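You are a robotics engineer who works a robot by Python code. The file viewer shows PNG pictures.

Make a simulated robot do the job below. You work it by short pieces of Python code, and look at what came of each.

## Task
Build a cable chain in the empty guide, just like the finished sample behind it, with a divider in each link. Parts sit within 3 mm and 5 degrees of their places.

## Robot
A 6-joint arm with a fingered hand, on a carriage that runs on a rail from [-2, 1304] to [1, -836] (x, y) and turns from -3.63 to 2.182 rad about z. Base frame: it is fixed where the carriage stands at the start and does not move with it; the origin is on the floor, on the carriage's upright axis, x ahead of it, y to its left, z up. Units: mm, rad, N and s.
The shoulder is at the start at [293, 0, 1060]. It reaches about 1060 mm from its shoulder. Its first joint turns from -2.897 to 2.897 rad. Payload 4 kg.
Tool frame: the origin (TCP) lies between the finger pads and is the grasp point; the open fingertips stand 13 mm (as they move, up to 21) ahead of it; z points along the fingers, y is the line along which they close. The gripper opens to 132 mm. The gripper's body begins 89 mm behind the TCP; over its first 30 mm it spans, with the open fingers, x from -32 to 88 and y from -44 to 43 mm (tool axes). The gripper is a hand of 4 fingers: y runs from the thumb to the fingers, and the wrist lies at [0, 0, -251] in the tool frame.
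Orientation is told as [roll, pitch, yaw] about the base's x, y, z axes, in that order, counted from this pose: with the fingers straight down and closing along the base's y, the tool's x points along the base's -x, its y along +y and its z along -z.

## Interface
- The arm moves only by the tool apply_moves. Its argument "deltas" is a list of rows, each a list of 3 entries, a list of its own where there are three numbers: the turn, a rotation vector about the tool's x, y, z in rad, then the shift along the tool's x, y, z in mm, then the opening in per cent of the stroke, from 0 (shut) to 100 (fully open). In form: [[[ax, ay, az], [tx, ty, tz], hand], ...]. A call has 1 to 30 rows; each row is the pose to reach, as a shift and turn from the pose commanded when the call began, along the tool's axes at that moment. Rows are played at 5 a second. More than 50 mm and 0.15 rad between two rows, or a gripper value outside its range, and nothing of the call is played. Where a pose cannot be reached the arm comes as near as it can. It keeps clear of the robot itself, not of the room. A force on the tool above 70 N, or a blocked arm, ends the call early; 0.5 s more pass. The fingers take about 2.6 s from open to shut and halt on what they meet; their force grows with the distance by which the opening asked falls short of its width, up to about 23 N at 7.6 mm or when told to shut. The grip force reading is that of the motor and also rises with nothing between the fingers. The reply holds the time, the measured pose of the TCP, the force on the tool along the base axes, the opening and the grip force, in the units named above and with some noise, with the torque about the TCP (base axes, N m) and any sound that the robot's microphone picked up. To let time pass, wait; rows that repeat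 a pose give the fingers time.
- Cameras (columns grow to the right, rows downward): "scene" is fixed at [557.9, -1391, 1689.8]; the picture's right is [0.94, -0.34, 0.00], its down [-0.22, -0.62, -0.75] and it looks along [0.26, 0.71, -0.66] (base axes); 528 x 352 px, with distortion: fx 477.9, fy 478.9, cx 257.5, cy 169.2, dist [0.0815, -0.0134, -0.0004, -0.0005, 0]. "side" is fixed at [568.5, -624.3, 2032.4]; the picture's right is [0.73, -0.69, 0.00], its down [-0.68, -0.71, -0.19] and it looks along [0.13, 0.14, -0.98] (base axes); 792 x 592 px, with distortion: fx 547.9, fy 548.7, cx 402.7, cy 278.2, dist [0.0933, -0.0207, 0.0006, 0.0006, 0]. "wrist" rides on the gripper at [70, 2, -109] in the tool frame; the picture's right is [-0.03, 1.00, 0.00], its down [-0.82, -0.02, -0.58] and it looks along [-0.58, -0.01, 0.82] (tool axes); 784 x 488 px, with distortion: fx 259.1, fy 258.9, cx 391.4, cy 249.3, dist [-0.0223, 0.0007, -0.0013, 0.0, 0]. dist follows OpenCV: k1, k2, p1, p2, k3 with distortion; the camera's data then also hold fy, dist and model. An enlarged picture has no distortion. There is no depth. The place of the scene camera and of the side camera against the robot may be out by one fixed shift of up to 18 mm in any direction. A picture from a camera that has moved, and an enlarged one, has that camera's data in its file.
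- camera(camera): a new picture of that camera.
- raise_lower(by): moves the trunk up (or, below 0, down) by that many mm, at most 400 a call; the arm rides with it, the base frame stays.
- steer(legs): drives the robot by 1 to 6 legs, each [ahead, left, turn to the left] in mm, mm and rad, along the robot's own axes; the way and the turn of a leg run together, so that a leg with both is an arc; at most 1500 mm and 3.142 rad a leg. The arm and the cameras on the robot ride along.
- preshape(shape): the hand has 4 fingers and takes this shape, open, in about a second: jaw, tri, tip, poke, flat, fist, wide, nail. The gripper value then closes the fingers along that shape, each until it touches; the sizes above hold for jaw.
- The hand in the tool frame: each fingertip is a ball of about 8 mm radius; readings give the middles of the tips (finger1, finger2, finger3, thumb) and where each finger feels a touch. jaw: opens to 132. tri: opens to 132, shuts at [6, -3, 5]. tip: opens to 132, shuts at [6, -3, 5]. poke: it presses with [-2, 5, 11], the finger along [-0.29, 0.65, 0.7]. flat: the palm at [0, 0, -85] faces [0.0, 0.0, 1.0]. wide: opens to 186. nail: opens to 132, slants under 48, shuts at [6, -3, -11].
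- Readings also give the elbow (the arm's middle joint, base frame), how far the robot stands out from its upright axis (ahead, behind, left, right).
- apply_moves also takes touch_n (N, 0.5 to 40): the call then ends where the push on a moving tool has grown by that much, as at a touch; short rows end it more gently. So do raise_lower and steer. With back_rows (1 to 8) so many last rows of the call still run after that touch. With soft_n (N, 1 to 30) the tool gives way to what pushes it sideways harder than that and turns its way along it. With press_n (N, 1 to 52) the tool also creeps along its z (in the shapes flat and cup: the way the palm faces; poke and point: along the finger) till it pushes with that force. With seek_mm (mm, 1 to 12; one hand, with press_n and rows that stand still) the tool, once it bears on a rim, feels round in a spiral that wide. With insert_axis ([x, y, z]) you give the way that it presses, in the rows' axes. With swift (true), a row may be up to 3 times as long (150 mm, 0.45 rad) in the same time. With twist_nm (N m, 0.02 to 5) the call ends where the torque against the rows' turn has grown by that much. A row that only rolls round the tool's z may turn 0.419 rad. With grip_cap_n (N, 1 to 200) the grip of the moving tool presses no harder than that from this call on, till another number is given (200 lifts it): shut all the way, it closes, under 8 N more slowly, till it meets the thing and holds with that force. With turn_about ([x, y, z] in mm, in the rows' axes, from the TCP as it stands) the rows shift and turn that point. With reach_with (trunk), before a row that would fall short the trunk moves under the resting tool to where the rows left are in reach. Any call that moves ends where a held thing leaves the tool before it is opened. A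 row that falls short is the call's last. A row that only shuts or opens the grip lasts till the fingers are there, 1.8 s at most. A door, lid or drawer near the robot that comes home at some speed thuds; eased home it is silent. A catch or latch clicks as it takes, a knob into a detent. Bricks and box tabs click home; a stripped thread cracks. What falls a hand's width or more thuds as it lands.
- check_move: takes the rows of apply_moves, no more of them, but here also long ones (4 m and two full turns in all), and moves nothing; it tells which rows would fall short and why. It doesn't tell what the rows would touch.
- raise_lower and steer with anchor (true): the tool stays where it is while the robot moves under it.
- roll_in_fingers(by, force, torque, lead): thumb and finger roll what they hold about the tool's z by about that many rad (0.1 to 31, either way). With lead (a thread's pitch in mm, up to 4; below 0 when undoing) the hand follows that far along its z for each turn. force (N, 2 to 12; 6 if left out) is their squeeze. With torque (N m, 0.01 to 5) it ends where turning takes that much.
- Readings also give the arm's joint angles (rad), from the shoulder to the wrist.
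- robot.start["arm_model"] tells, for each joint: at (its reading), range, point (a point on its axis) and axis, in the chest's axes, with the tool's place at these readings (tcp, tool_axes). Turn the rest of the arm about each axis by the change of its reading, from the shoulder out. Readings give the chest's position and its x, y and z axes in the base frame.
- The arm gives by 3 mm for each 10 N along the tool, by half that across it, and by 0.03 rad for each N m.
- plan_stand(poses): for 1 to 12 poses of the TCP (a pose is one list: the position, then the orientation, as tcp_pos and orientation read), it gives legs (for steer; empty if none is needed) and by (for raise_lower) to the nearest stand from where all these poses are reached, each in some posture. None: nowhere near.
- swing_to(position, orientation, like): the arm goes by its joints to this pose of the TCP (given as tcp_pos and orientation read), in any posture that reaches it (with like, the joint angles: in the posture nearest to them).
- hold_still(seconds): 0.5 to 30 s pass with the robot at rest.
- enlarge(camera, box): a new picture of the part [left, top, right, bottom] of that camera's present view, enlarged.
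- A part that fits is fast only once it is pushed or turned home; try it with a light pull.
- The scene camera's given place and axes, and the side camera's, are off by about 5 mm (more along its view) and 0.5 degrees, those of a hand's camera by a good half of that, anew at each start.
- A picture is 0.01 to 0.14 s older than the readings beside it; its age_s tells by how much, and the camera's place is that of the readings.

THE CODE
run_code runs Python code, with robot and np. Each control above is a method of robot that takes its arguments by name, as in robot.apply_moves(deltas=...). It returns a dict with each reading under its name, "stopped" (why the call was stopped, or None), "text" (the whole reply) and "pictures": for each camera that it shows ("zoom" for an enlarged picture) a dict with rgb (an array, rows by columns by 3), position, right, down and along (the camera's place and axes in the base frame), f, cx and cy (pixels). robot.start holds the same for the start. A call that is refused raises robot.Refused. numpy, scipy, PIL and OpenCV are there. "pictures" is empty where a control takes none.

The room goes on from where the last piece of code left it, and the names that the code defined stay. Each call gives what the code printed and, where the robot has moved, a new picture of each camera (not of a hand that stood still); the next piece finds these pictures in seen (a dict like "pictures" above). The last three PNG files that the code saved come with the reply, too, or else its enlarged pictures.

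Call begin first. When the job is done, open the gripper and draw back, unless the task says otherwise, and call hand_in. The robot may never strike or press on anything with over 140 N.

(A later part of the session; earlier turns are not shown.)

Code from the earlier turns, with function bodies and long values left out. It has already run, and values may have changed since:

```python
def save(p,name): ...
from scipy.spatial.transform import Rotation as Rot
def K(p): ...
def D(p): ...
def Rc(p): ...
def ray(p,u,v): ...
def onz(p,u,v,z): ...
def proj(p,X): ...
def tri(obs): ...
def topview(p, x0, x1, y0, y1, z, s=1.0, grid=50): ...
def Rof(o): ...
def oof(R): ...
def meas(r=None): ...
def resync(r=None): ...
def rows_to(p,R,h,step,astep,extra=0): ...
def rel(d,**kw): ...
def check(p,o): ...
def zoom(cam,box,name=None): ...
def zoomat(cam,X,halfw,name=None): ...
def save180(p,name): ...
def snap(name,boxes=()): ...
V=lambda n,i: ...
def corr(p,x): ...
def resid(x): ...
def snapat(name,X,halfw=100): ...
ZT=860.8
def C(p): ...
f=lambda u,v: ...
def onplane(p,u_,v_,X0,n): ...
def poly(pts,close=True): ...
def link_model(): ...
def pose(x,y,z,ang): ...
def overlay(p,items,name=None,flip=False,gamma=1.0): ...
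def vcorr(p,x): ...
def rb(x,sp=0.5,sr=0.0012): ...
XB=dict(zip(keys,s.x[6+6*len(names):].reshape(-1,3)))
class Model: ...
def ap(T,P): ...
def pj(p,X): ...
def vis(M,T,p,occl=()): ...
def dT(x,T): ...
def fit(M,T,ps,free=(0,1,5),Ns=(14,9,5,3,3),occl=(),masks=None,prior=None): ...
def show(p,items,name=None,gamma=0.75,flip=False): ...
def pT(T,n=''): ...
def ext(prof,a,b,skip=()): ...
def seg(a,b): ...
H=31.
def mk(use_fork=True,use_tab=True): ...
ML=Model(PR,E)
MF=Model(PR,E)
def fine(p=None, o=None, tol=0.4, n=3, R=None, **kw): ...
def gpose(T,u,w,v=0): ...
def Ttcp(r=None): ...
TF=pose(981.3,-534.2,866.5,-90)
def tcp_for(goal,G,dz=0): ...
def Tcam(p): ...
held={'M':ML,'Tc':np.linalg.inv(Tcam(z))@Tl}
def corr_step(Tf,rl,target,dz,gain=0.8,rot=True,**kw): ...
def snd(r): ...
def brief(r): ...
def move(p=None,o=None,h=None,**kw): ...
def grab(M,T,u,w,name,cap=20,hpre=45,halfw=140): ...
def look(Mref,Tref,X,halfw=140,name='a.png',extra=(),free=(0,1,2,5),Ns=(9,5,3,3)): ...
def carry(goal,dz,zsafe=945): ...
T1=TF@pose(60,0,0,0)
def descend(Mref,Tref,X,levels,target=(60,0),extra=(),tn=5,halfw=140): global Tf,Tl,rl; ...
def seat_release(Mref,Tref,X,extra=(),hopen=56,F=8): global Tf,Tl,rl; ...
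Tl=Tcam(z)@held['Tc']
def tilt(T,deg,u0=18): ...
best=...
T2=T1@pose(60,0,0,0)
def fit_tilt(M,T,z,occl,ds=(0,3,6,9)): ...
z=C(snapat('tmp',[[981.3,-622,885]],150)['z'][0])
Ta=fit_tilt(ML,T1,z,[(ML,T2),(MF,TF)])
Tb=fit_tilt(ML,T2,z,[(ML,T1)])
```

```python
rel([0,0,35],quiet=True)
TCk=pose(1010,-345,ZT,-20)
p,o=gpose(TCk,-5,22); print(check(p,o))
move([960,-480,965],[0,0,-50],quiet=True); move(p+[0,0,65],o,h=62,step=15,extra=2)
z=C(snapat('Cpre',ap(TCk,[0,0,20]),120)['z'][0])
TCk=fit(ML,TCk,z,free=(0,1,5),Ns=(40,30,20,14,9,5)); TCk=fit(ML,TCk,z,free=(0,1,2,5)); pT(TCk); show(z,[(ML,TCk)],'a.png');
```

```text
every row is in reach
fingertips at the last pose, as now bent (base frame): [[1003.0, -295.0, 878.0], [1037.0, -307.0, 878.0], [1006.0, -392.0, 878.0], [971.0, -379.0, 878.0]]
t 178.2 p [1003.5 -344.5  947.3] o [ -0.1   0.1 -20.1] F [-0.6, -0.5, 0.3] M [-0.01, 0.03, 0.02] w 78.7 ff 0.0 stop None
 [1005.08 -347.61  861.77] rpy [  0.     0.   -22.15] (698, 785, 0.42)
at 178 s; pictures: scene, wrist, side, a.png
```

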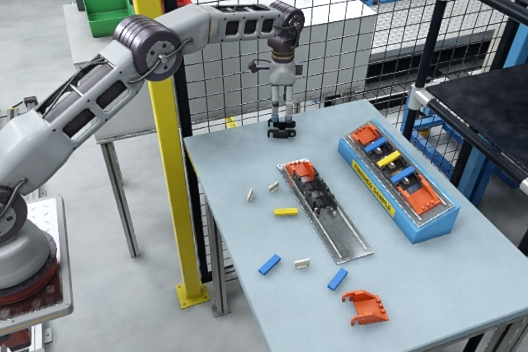

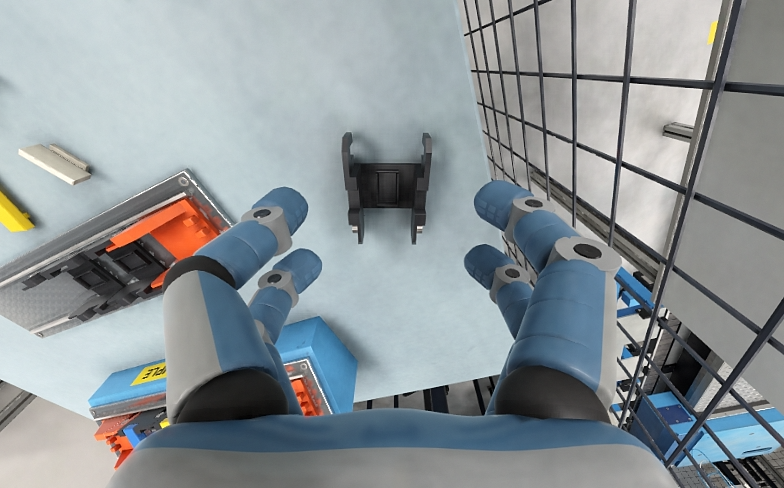

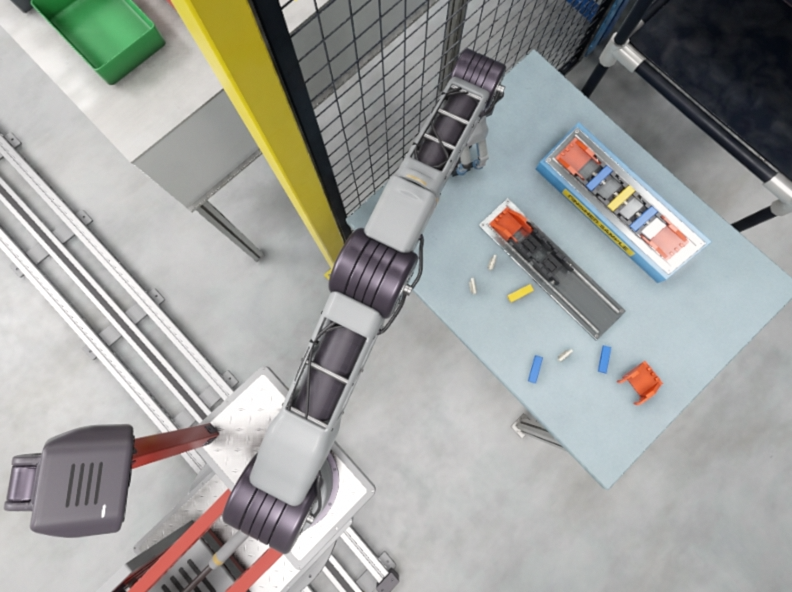

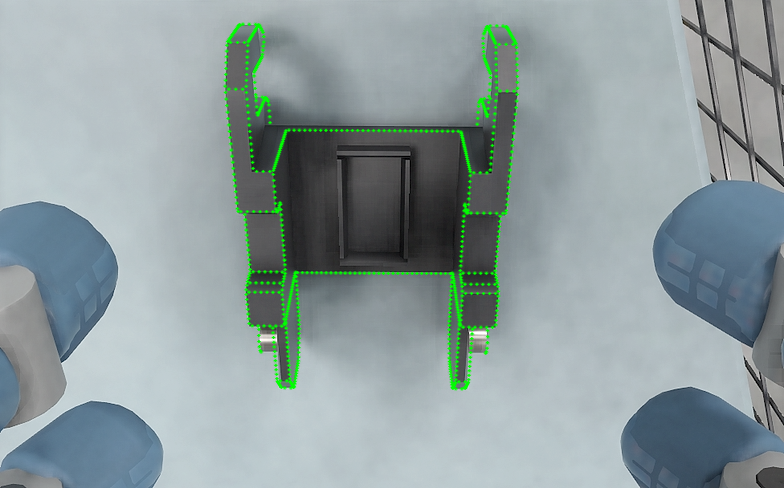

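```python
T=grab(ML,TCk,-5,22,'Cgrip')
T3=T2@pose(60,0,0,0)
carry(T3,36)
X=[981.3,-695,895]
Tl,Tf,rl=look(ML,T2,X,extra=[(ML,T1)])
ok=descend(ML,T2,X,[33,30.5],extra=[(ML,T1)])
if ok and abs(rl[0,3]-60)<0.9 and abs(rl[1,3])<0.8: ok=descend(ML,T2,X,[24,15,8],extra=[(ML,T1)],tn=4)
```

```text
t 181.4 p [ 999.1 -345.2  882.2] o [ -0.2   0.2 -21.8] F [-0.3, -0.2, -0.7] M [0.02, 0.01, 0.03] w 78.7 ff 0.0 stop None
t 183.8 p [ 999.2 -344.9  882.1] o [  0.1   0.1 -22.1] F [0.4, -0.4, -0.5] M [0.04, -0.02, 0.02] w 50.1 ff 20.0 stop None
[[18.7, 32.6, 5.0], [-18.1, 32.7, 5.6], [-17.6, -33.0, 5.4], [19.0, -32.3, 4.5]] [[17.7, 28.0, 4.7], [-17.8, 28.0, 5.2], [-17.6, -27.5, 5.1], [19.6, -28.0, 0.6]]
gripped [1005.63 -348.29  861.51] rpy [  0.     0.   -21.35] (599, 766, 0.81)
t 191.6 p [ 980.5 -707.3  923.8] o [  0.2   0.6 -90.6] F [0.0, 0.0, -0.3] M [0.03, -0.01, -0.01] w 50.1 ff 20.0 stop None
  in-hand change [ 0.01  0.18 -0.07] (484, 614, 0.82)
  ref [ 981.77 -654.26  867.23] rpy [  0.     0.   -89.88] (326, 380, 0.27)
  held in ref frame [59.48 -0.54 36.28] [-0.01  0.27  0.16] cmd [ 980.77 -707.58  923.04]
t 193.0 p [ 980.8 -708.   919.9] o [  0.2   0.6 -90.6] F [-0.6, 0.6, -0.4] M [-0.02, 0.0, 0.03] w 50.1 ff 20.0 stop None
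  in-hand change [-0.15 -0.09 -0.04] (481, 623, 0.99)
  ref [ 981.53 -654.96  866.62] rpy [  0.     0.   -89.86] (323, 379, 0.28)
  held in ref frame [59.36 -0.66 33.12] [-0.03  0.23  0.08] cmd [ 981.08 -707.95  919.79]
t 194.2 p [ 981.  -709.2  917.5] o [  0.2   0.6 -90.6] F [0.2, -0.1, -1.1] M [0.02, -0.02, 0.02] w 50.1 ff 20.1 stop None
  in-hand change [-0.03  0.11  0.02] (483, 631, 0.89)
  ref [ 981.93 -654.62  865.51] rpy [  0.     0.   -90.05] (314, 369, 0.28)
  held in ref frame [60.67 -0.03 29.79] [0.01 0.29 0.12] cmd [ 981.43 -708.56  917.24]
t 196.0 p [ 981.4 -708.4  910.8] o [  0.2   0.6 -90.6] F [-0.5, 0.0, 0.2] M [-0.01, 0.0, -0.02] w 50.1 ff 20.3 stop None
  in-hand change [-0.04 -0.05 -0.01] (505, 661, 0.87)
  ref [ 981.51 -654.42  866.38] rpy [  0.     0.   -89.93] (314, 361, 0.24)
  held in ref frame [60.23 -0.69 24.17] [ 0.12  0.24 -0.05] cmd [ 981.44 -708.15  911.32]
t 198.6 p [ 981.4 -709.7  902.5] o [  0.2   0.6 -90.6] F [-0.2, -0.3, 0.1] M [-0.04, 0.01, 0.03] w 50.1 ff 19.4 stop None
  in-hand change [-0.04 -0.37  0.2 ] (521, 634, 0.87)
  ref [ 980.42 -654.24  865.67] rpy [  0.     0.   -90.05] (315, 353, 0.32)
  held in ref frame [60.29  0.25 14.6 ] [-0.    0.25  0.11] cmd [ 981.82 -708.33  902.22]
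t 200.6 p [ 981.  -708.7  894. ] o [  0.2   0.6 -90.6] F [0.3, -0.1, -0.8] M [-0.04, 0.01, -0.01] w 50.1 ff 20.3 stop None
  in-hand change [ 0.05  0.01 -0.05] (504, 615, 0.87)
  ref [ 981.67 -656.21  866.36] rpy [  0.     0.   -89.79] (307, 349, 0.5)
  held in ref frame [59.94  0.3   7.37] [ 0.04  0.24 -0.  ] cmd [ 981.52 -708.24  895.3 ]
at 201 s; pictures: scene, wrist, side, b.png, a.png
```

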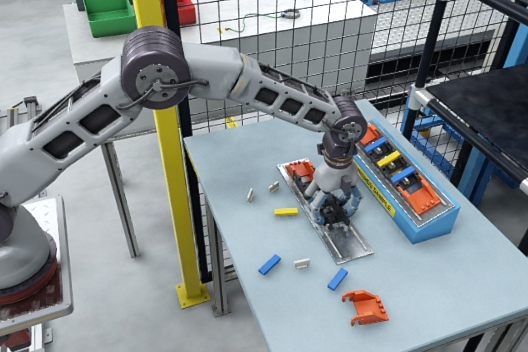

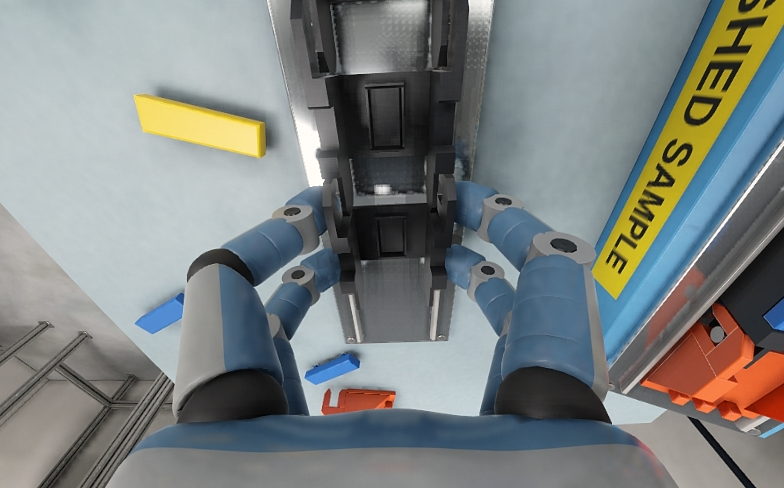

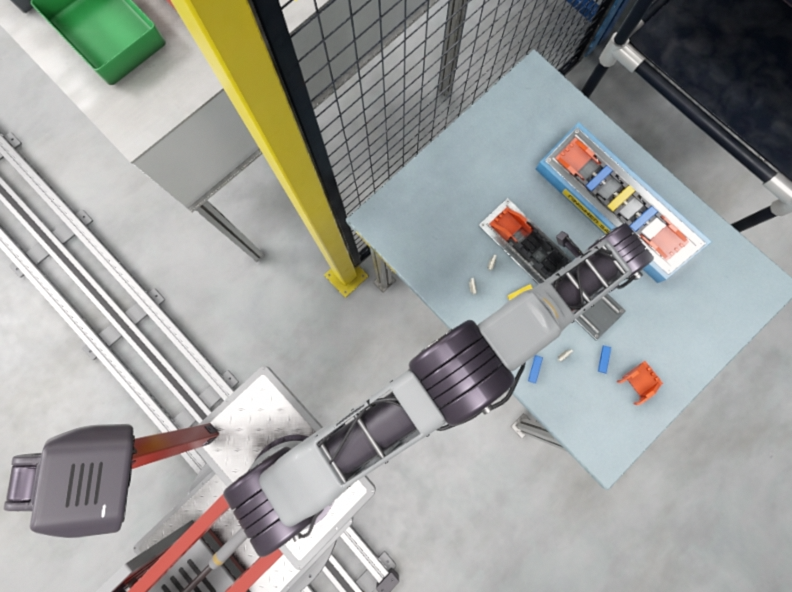

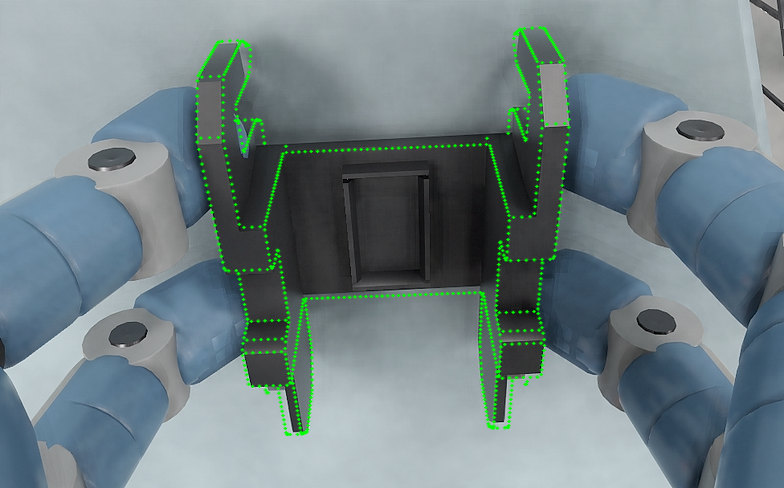

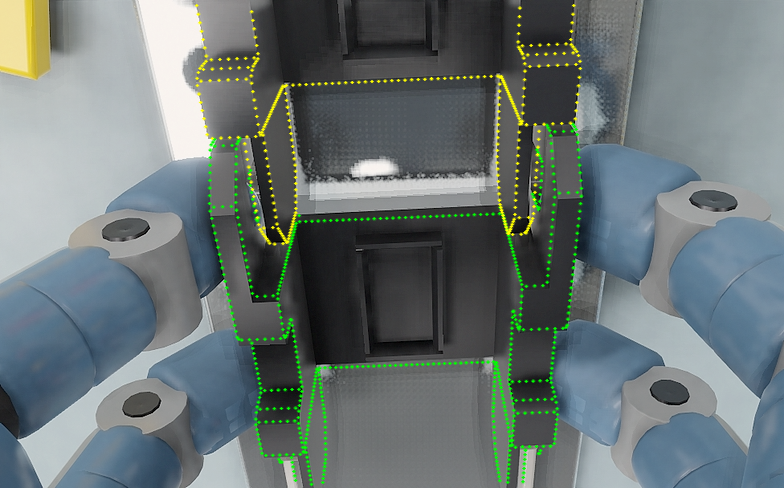

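```python
Tl6=fit(ML,Tl,look.z,free=range(6),occl=[(ML,T2)]); pT(np.linalg.inv(Tf)@Tl6,'6dof')
r=rel([0,0,-11],step=1,touch_n=3)
move(h=56,extra=1); rel([0,0,12],step=4,quiet=True); rel([0,0,25],step=10,extra=1)
z=C(snapat('tmp',[[981.3,-682,885]],150)['z'][0])
Ta=fit_tilt(ML,T2,z,[(ML,T3),(ML,T1)]); pT(np.linalg.inv(T2)@Ta,'L2');Tb=fit_tilt(ML,T3,z,[(ML,T2)]); pT(np.linalg.inv(T3)@Tb,'L3'); show(z,[(ML,Ta),(ML,Tb)],'b.png');
```

```text
6dof [59.4 -0.1  7.2] rpy [-1.03  2.46 -0.07] (558, 635, 0.41)
STOP: stopped in row 8: the force on the tool changed by as much as was asked; the commanded pose now lies on the row's line, as far along as the tool got
t 202.8 p [ 982.4 -707.5  891. ] o [  0.2   0.7 -90.5] F [-0.1, -0.7, 0.7] M [0.04, 0.0, 0.02] w 50.1 ff 20.4 stop stopped in row 8: the force on the tool changed by as much as was asked; the commanded pose now lies on the row's line, as far along as the tool got
t 204.3 p [ 982.5 -707.5  890.8] o [  0.2   0.6 -90.6] F [-0.4, 0.1, -0.1] M [0.01, 0.01, 0.02] w 73.0 ff 0.0 stop None
t 206.4 p [ 982.3 -706.8  928.3] o [  0.2   0.6 -90.6] F [0.3, 0.4, 0.1] M [0.04, 0.0, 0.02] w 73.0 ff 0.0 stop None
L2 [ 0.79  0.89 -1.08] rpy [-0.13  0.19  0.38] (432, 533, 0.4)
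L3 [ 0.19  1.02 -0.83] rpy [-0.07  0.77  0.07] (495, 540, 0.27)
at 206 s; pictures: scene, wrist, side, b.png
```

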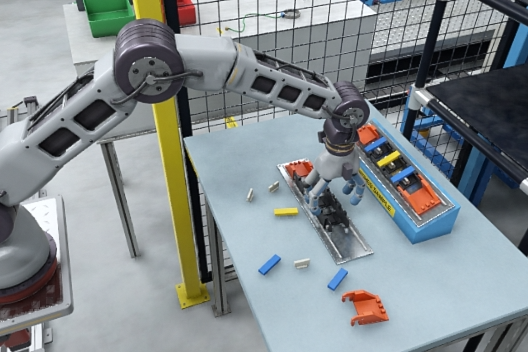

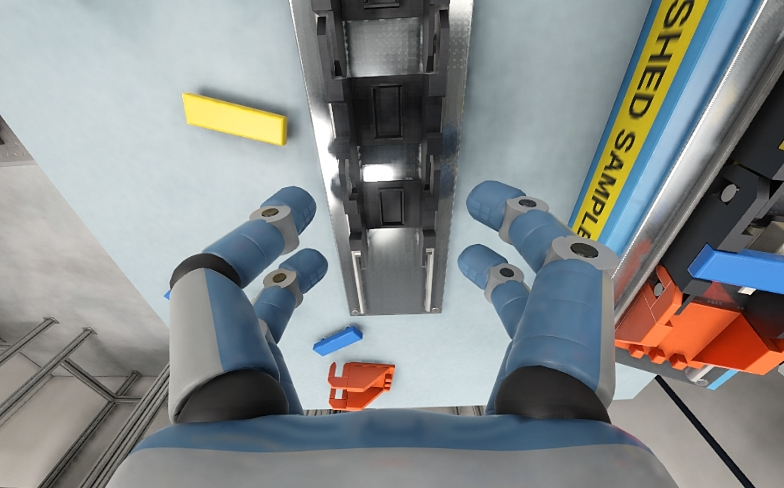

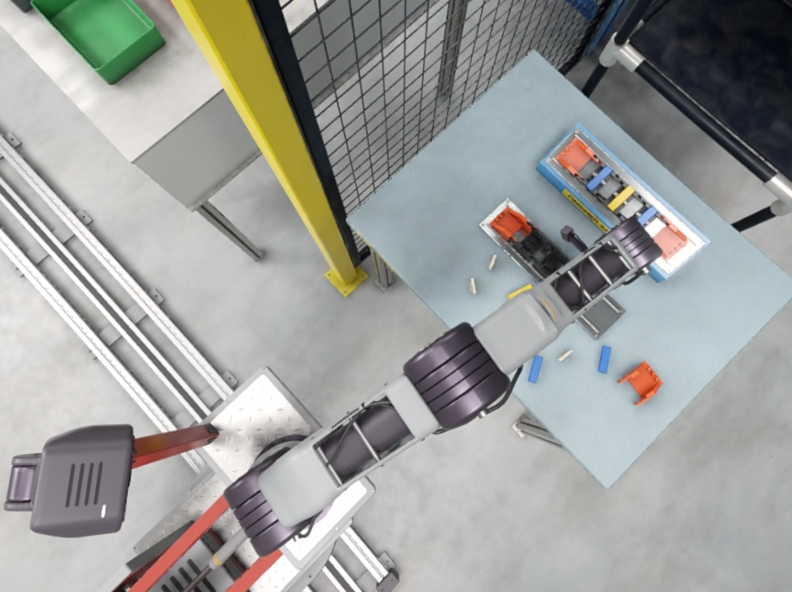

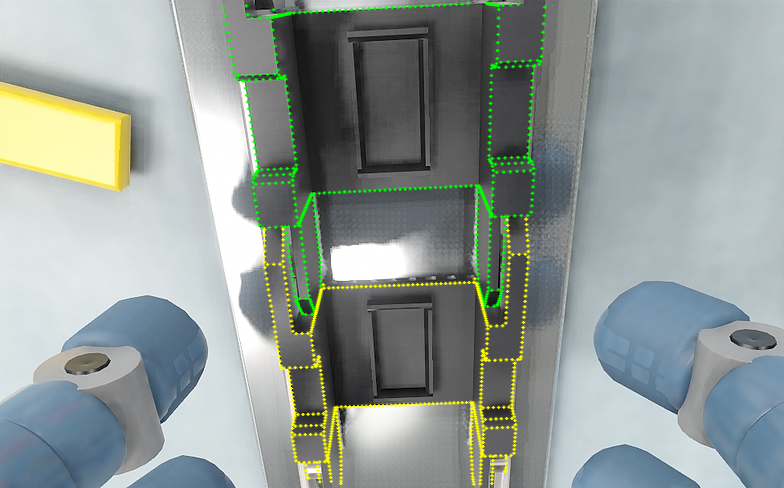

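```python
wall2=[(28,4),(0,H),(-18,H),(-18,4)]
PR,E=mk(True,False)
for sg in (1,-1): PR+=[(wall2,sg*20,sg*28)]; E+=ext(wall2,sg*20,sg*28,skip=(2,3))+seg((-18,sg*28,0),(34,sg*28,0))
PR+=[([(34,0),(-18,0),(-18,4),(34,4)],-28,28)]; E+=seg((-18,-20,4),(-18,20,4))+seg((34,-28,4),(34,28,4))
ME=Model(PR,E)
rel([0,0,30],quiet=True)
TE=pose(939,-960,ZT,-7)
p,o=gpose(TE,-4,19); print(check(p,o))
move(p+[0,0,80],o,h=62,step=25,quiet=True); move(p+[0,0,60],o,h=62,step=10,extra=2)
z=C(snapat('Epre',ap(TE,[0,0,15]),110)['z'][0])
TE=fit(ME,TE,z,free=(0,1,5),Ns=(40,30,20,14,9,5)); TE=fit(ME,TE,z,free=(0,1,2,5)); pT(TE); show(z,[(ME,TE)],'a.png');
z2=C(V('G2',-1)); show(z2,[(ME,TE)],'b.png');
```

```text
every row is in reach
fingertips at the last pose, as now bent (base frame): [[922.0, -913.0, 876.0], [958.0, -918.0, 876.0], [947.0, -1007.0, 877.0], [910.0, -1003.0, 877.0]]
t 211.0 p [ 934.5 -958.3  940.9] o [-0.5  0.1 -7.2] F [-0.4, 0.7, -0.6] M [-0.01, 0.0, 0.0] w 80.0 ff 0.0 stop None
 [ 937.12 -958.97  860.96] rpy [  0.     0.   -15.79] (242, 565, 1.23)
at 211 s; pictures: scene, wrist, side, a.png, b.png
```

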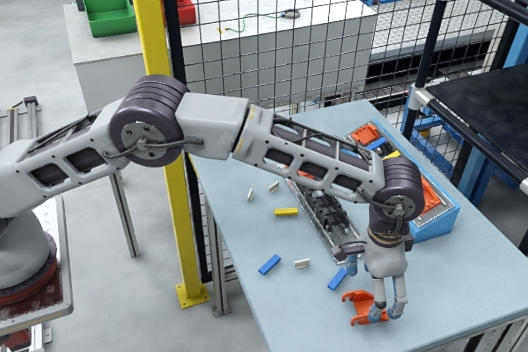

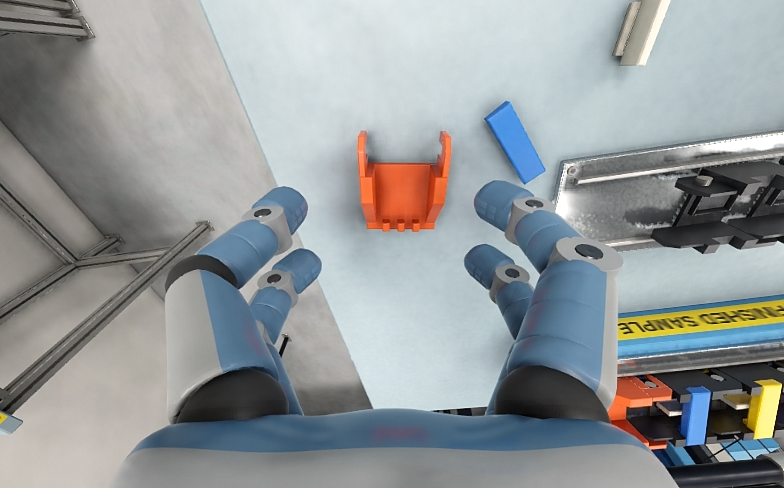

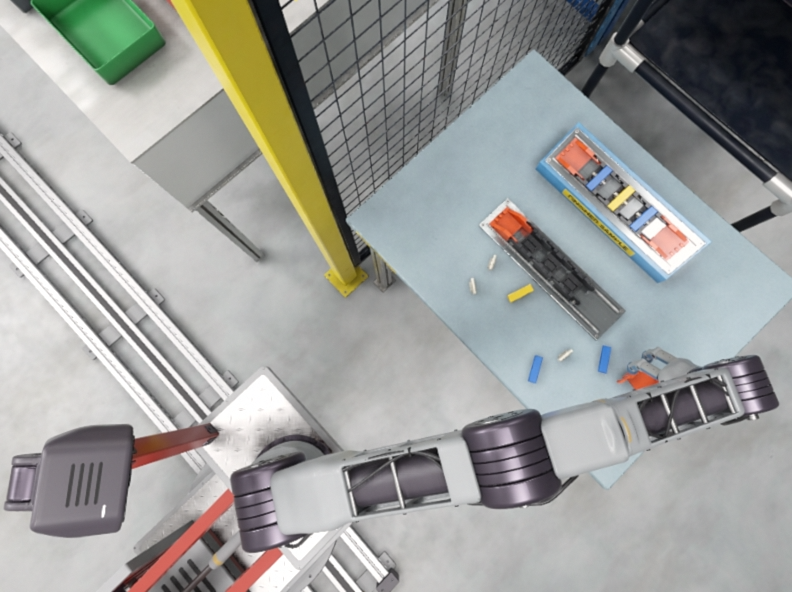

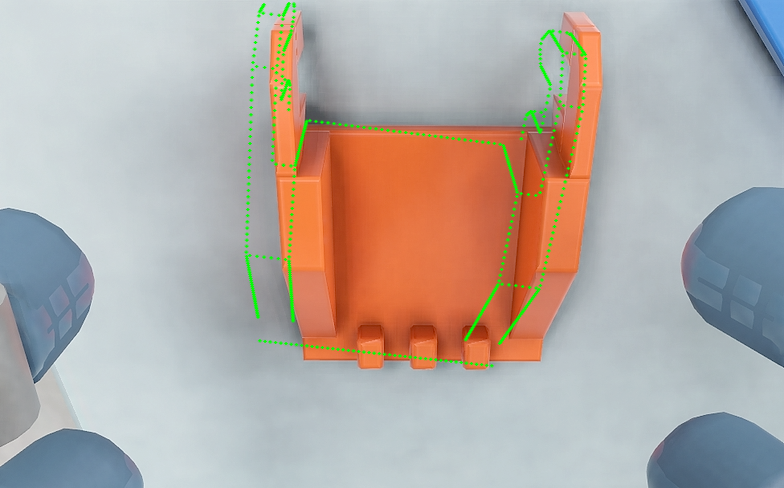

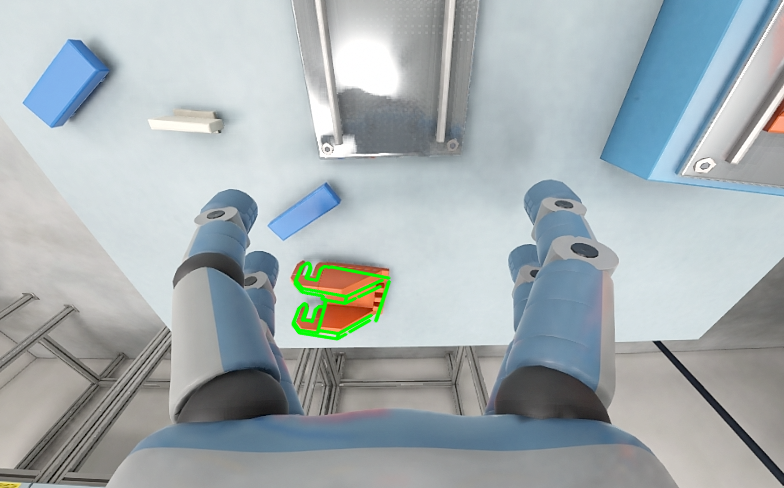

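```python
a=onz(z,278,178,ZT+31);b=onz(z,590,177,ZT+31);c=onz(z,304,359,ZT+4);d=onz(z,541,360,ZT+4); print(a,b,c,d,np.linalg.norm(a-b),np.linalg.norm(c-d))
w=b-a; ang=np.degrees(np.arctan2(w[1],w[0]))-90; m=(a+b)/2; TE=pose(m[0],m[1],ZT,ang)@pose(18,0,0,0); pT(TE)
TE=fit(ME,TE,z,free=(0,1,2,5)); pT(TE); show(z,[(ME,TE)],'a.png'); zE=z
move([935,-900,945],[0,0,-50],quiet=True); move([935,-905,925],[0,-25,-98],step=10,extra=2)
z=C(snapat('Eside',ap(TE,[0,0,15]),90)['z'][0]); T=fit(ME,TE,z,free=(0,1,2,5)); pT(T); show(z,[(ME,T)],'b.png',flip=True);
```

```text
[ 916.1 -976.7  891.8] [ 924.36 -921.8   891.8 ] [ 968.99 -985.39  864.8 ] [ 977.7  -930.13  864.8 ] 55.51945393777414 55.938436432209464
 [ 938.03 -951.92  860.8 ] rpy [ 0.    0.   -8.56] (242, 565, 1.23)
 [ 938.06 -952.34  861.31] rpy [ 0.    0.   -9.02] (538, 586, 0.7)
t 215.0 p [ 936.1 -906.2  926.7] o [  0.2 -25.  -98.4] F [0.0, -0.7, 0.3] M [0.03, 0.03, -0.02] w 80.1 ff 0.1 stop None
 [ 938.27 -952.1   861.14] rpy [ 0.    0.   -9.14] (529, 568, 0.52)
at 215 s; pictures: scene, wrist, side, a.png, b.png
```

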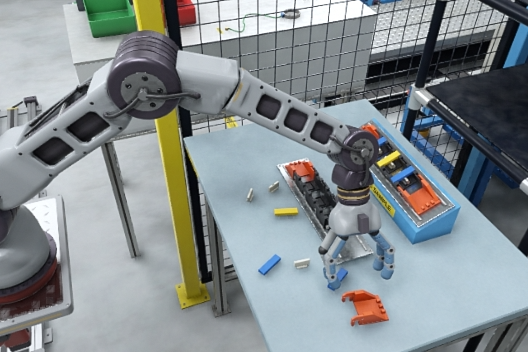

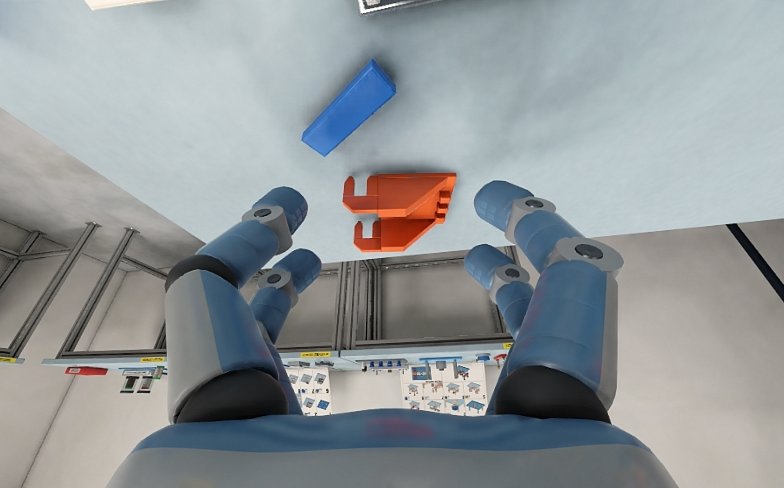

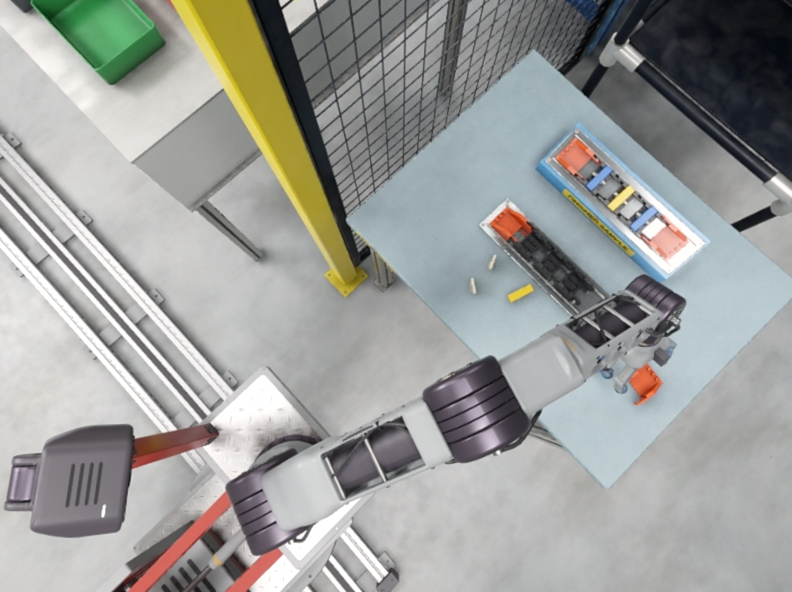

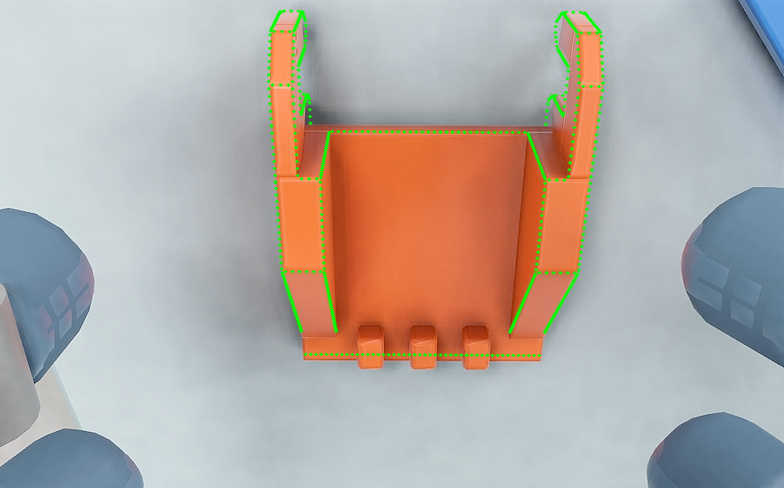

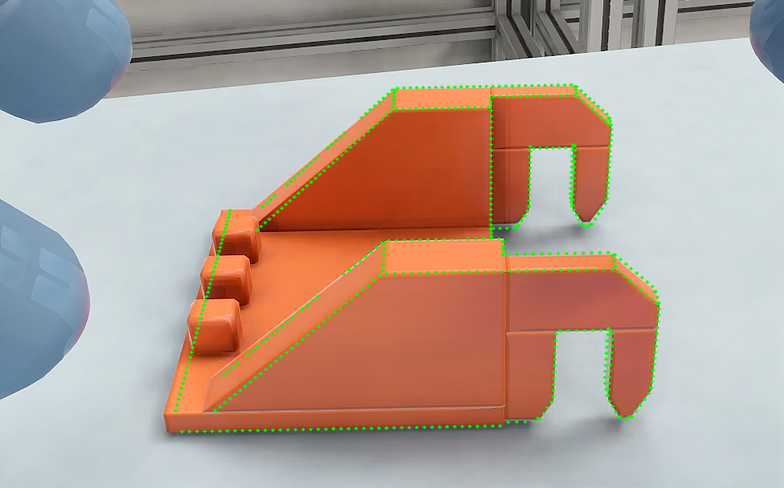

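```python
wall2=[(30,4),(0,H),(-18,H),(-18,4)]
PR,E=mk(True,False)
for sg in (1,-1): PR+=[(wall2,sg*20,sg*28)]; E+=ext(wall2,sg*20,sg*28,skip=(2,3))+seg((-18,sg*28,0),(36,sg*28,0))
PR+=[([(36,0),(-18,0),(-18,4),(36,4)],-28,28)]; E+=seg((-18,-20,4),(-18,20,4))+seg((36,-28,4),(36,28,4))
ME=Model(PR,E)
TE=fit(ME,TE,[zE,z],free=(0,1,2,5)); pT(TE)
move([935,-920,950],[0,0,-60],quiet=True)
p,o=gpose(TE,-4,19); move(p+[0,0,60],o,h=56,step=15,quiet=True)
T=grab(ME,TE,-4,19,'Egrip')
T4=T3@pose(60,0,0,0)
carry(T4,36)
X=[981.3,-755,895]
Tl,Tf,rl=look(ML,T3,X,extra=[(ML,T2)])
Tl6=fit(ME,Tl,look.z,free=range(6),occl=[(ML,T3)]); pT(np.linalg.inv(Tf)@Tl6,'6dof')
```

```text
[ 938.12 -952.37  860.85] rpy [ 0.    0.   -9.11] (1132, 1169, 0.39)
t 222.0 p [ 935.  -952.   880.4] o [-0.2 -0.1 -9.1] F [-0.4, 0.3, -0.2] M [0.01, 0.01, 0.01] w 73.3 ff 0.1 stop None
t 224.4 p [ 934.9 -951.9  880.3] o [-0.2 -0.1 -9.1] F [-0.4, 0.3, 0.0] M [-0.03, 0.01, 0.01] w 50.8 ff 20.1 stop None
[[17.7, 33.0, 5.5], [-18.3, 33.1, 4.6], [-18.4, -33.4, 4.6], [19.4, -32.9, 4.0]] [[17.4, 28.0, 4.9], [-18.3, 28.6, 5.3], [-17.6, -27.6, 4.6], [19.3, -27.9, 5.7]]
gripped [ 936.85 -952.32  860.88] rpy [ 0.    0.   -8.97] (443, 579, 0.48)
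t 232.0 p [ 981.2 -772.9  920.6] o [ -0.3  -0.1 -90. ] F [-0.1, -0.2, -0.6] M [0.0, -0.02, 0.01] w 50.8 ff 20.7 stop None
  in-hand change [ 0.01 -0.07  0.01] (506, 533, 0.43)
  ref [ 982.22 -713.85  865.71] rpy [  0.   0. -90.] (305, 370, 0.25)
  held in ref frame [61.55 -0.38 35.12] [-0.14  0.01  0.07] cmd [ 980.96 -771.37  921.03]
6dof [61.63 -0.35 35.15] rpy [-0.07 -0.24  0.09] (512, 534, 0.32)
at 232 s; pictures: scene, wrist, side, b.png, a.png
```

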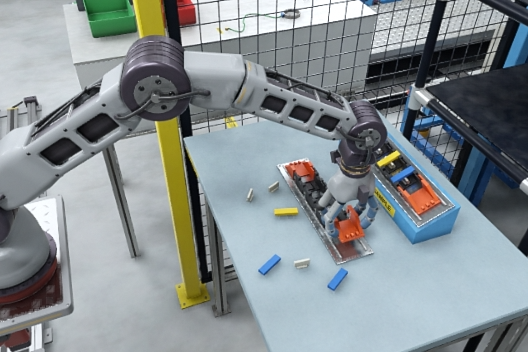

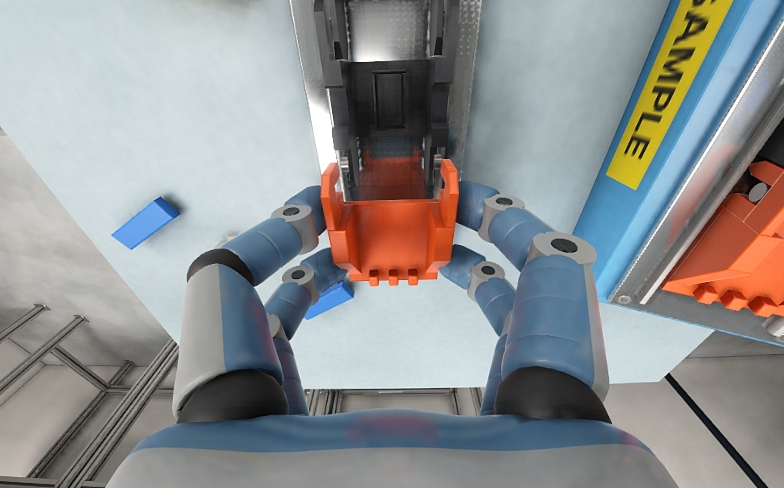

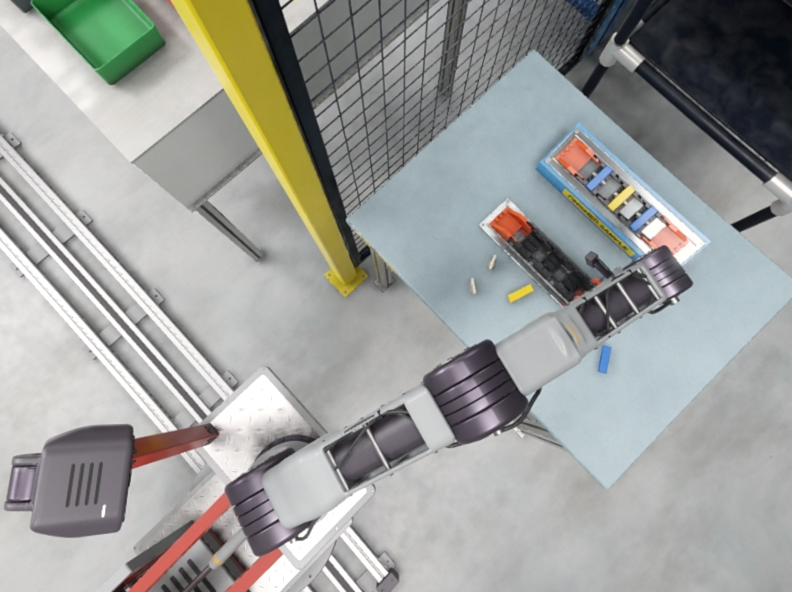

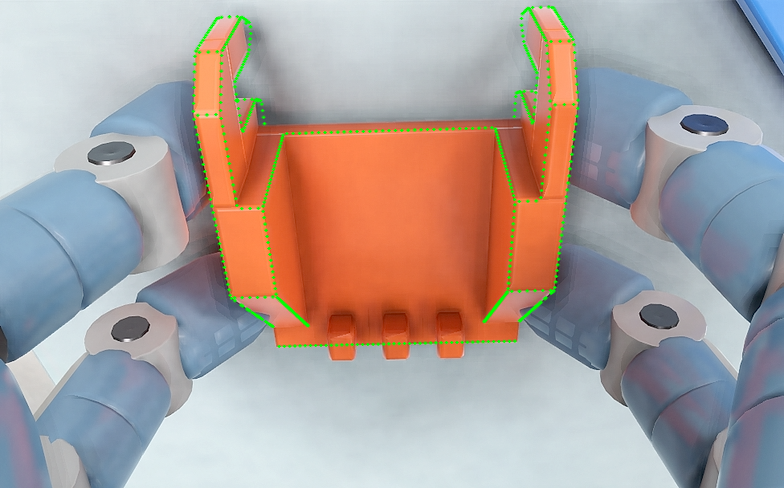

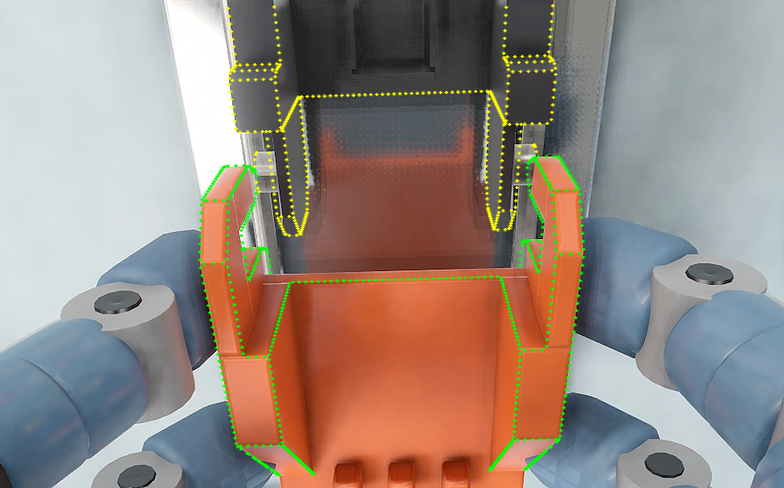

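```python
ok=descend(ML,T3,X,[33,30.5],extra=[(ML,T2)])
if ok and abs(rl[0,3]-60)<0.9 and abs(rl[1,3])<0.8: ok=descend(ML,T3,X,[24,15,8,3],extra=[(ML,T2)],tn=4)
```

```text
t 233.2 p [ 981.1 -769.2  919.1] o [ -0.3  -0.1 -90. ] F [-0.1, 0.0, -0.3] M [0.01, 0.01, -0.02] w 50.8 ff 19.7 stop None
  in-hand change [ 0.02  0.06 -0.01] (459, 579, 0.47)
  ref [ 981.56 -714.05  866.61] rpy [  0.   0. -90.] (318, 369, 0.27)
  held in ref frame [58.92 -0.49 32.88] [-0.14 -0.01  0.15] cmd [ 981.2  -770.07  918.94]
t 234.4 p [ 982.2 -770.8  916.3] o [ -0.3  -0.1 -90. ] F [0.3, 0.4, 0.2] M [-0.04, -0.01, 0.01] w 50.8 ff 19.7 stop None
  in-hand change [-0.02 -0.03  0.02] (456, 579, 0.41)
  ref [ 980.61 -714.37  867.27] rpy [  0.     0.   -89.92] (310, 366, 0.27)
  held in ref frame [59.37  0.59 31.47] [-0.17 -0.08  0.15] cmd [ 981.67 -770.82  916.51]
t 236.6 p [ 981.2 -770.6  907.6] o [ -0.3  -0.1 -90. ] F [0.1, 0.7, -1.2] M [-0.03, -0.01, -0.01] w 50.8 ff 20.0 stop None
  in-hand change [-0.   -0.02  0.03] (458, 579, 0.47)
  ref [ 981.29 -714.61  866.9 ] rpy [  0.     0.   -89.91] (306, 357, 0.26)
  held in ref frame [60.   -0.33 22.64] [-0.15 -0.02  0.12] cmd [ 981.25 -771.13  908.75]
t 238.8 p [ 980.7 -770.9  900.8] o [ -0.3  -0.1 -90. ] F [0.3, 0.0, -0.1] M [-0.03, 0.0, -0.01] w 50.8 ff 19.8 stop None
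  in-hand change [ 0.01  0.01 -0.01] (393, 508, 0.38)
  ref [ 981.96 -713.13  867.32] rpy [  0.     0.   -89.93] (307, 349, 0.33)
  held in ref frame [60.06 -0.03 15.27] [-0.11 -0.06  0.11] cmd [ 981.32 -771.08  901.05]
t 241.0 p [ 981.9 -772.3  894.5] o [ -0.3  -0.1 -90. ] F [-0.1, -0.5, -0.5] M [-0.05, 0.0, 0.0] w 50.8 ff 20.4 stop None
  in-hand change [-0.02  0.   -0.05] (368, 489, 0.38)
  ref [ 982.03 -715.07  867.59] rpy [  0.     0.   -89.89] (308, 345, 0.32)
  held in ref frame [60.19 -0.55  9.23] [-0.05 -0.05  0.14] cmd [ 981.46 -771.3   893.92]
t 243.0 p [ 982.7 -771.7  888.5] o [ -0.3  -0.1 -90. ] F [-0.2, 0.2, 0.0] M [-0.01, 0.0, -0.01] w 50.8 ff 20.0 stop None
  in-hand change [-0.    0.01 -0.01] (288, 406, 0.38)
  ref [ 982.08 -713.37  866.94] rpy [  0.     0.   -89.85] (293, 336, 0.36)
  held in ref frame [60.26  0.14  2.46] [-0.06  0.06  0.01] cmd [ 982.01 -771.27  887.86]
at 243 s; pictures: scene, wrist, side, a.png
```

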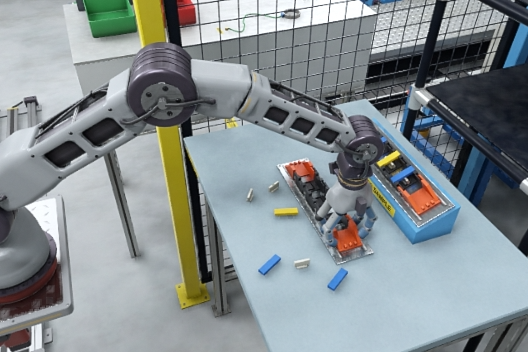

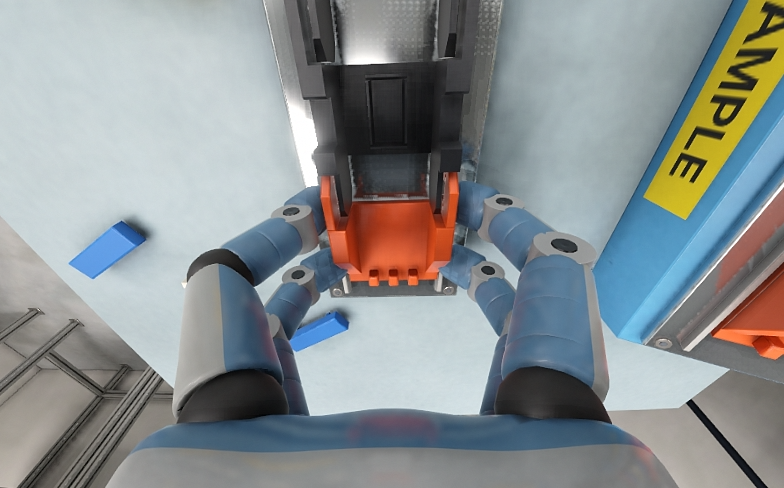

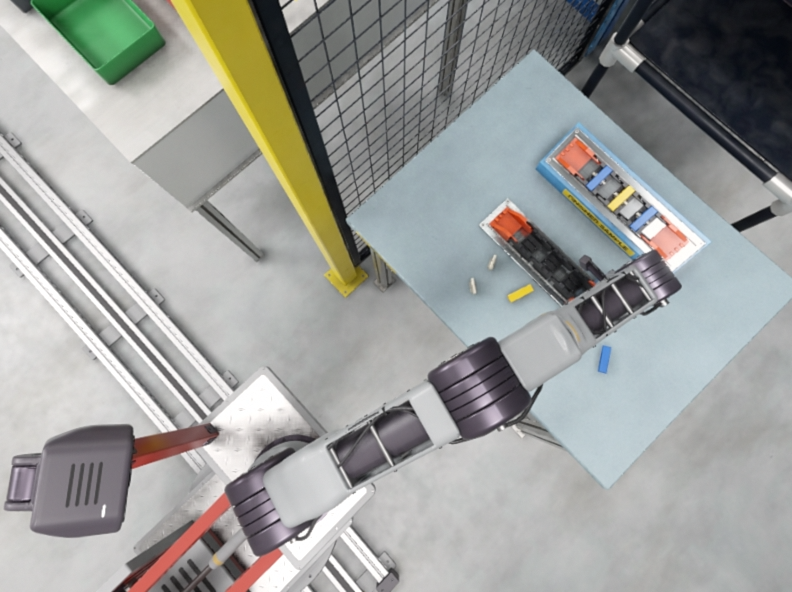

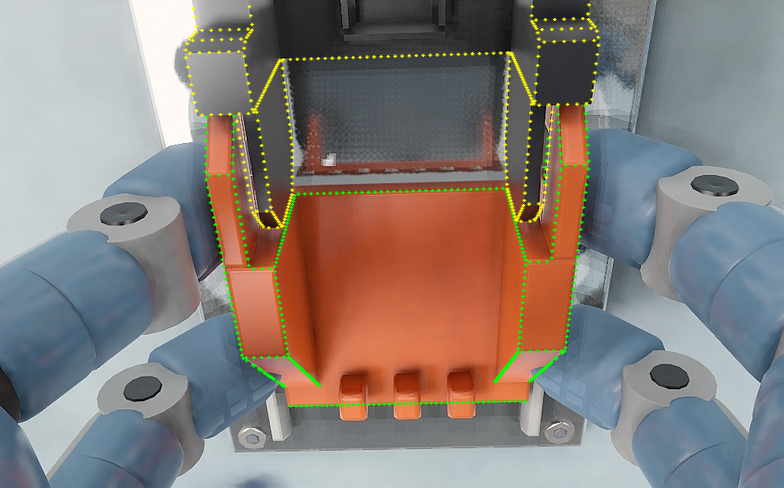

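```python
r=rel([0,0,-6],step=1,touch_n=4)
move(h=54,extra=1); rel([0,0,12],step=4,quiet=True); rel([0,0,25],step=10,extra=1)
z=C(snapat('tmp',[[981.3,-745,885]],150)['z'][0])
Ta=fit_tilt(ML,T3,z,[(ME,T4),(ML,T2)]); pT(np.linalg.inv(T3)@Ta,'L3');Tb=fit_tilt(ME,T4,z,[(ML,T3)],ds=(0,)); pT(np.linalg.inv(T4)@Tb,'E'); show(z,[(ML,Ta),(ME,Tb)],'a.png')
rel([0,0,25],quiet=True)
# divider D2 : side view (camera across its length) and end view
d2=(XB['D2a']+XB['D2b'])/2; a2=np.degrees(np.arctan2(*(XB['D2b']-XB['D2a'])[[1,0]])); print(d2,a2,np.linalg.norm(XB['D2b']-XB['D2a']))
move([d2[0]-15,d2[1]+10,950],[0,0,a2-90],h=100,quiet=True); move([d2[0]-12,d2[1]+8,905],[0,-35,a2-90],step=10,extra=2)
zDs=C(snapat('Dside',[[d2[0],d2[1],870]],66)['z'][0]); save180(zDs,'b.png')
move([d2[0],d2[1],940],[0,0,a2-90],quiet=True); move([d2[0],d2[1],940],[0,0,a2-180],quiet=True);move([d2[0],d2[1],910],[0,-20,a2-180],step=10,extra=2)
zDe=C(snapat('Dend',[[d2[0],d2[1],870]],66)['z'][0]); save180(zDe,'c.png')
```

```text
STOP: stopped in row 5: the force on the tool changed by as much as was asked; the commanded pose now lies on the row's line, as far along as the tool got
t 244.5 p [ 981.8 -770.9  884.7] o [ -0.3  -0.1 -90.1] F [-0.9, 0.1, 0.1] M [0.02, 0.04, -0.01] w 50.8 ff 20.4 stop stopped in row 5: the force on the tool changed by as much as was asked; the commanded pose now lies on the row's line, as far along as the tool got
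t 246.1 p [ 981.9 -770.9  884.5] o [ -0.3  -0.1 -90. ] F [0.1, 0.3, -1.2] M [0.03, 0.0, 0.03] w 70.4 ff 0.0 stop None
t 248.0 p [ 982.7 -770.5  921.6] o [ -0.3  -0.1 -90. ] F [-0.2, -1.1, -0.1] M [0.0, 0.0, 0.02] w 70.4 ff 0.0 stop None
L3 [-0.51 -0.5   1.48] rpy [-0.06  0.4  -0.01] (380, 442, 0.26)
E [-0.58 -0.4   1.79] rpy [-0.15 -0.04  0.01] (394, 427, 0.22)
[ 827.82 -574.7   877.88] 55.5237830817141 34.076552237540305
t 252.5 p [ 813.9 -567.   903.4] o [  0.1 -35.1 -34.7] F [0.2, 0.1, -0.7] M [0.04, 0.01, -0.01] w 131.6 ff 0.1 stop None
t 258.6 p [ 827.6 -575.2  910. ] o [   0.3  -19.9 -124.4] F [-0.6, -0.2, -0.4] M [0.02, 0.01, -0.02] w 131.6 ff 0.1 stop None
at 259 s; pictures: scene, wrist, side, a.png, b.png, c.png
```

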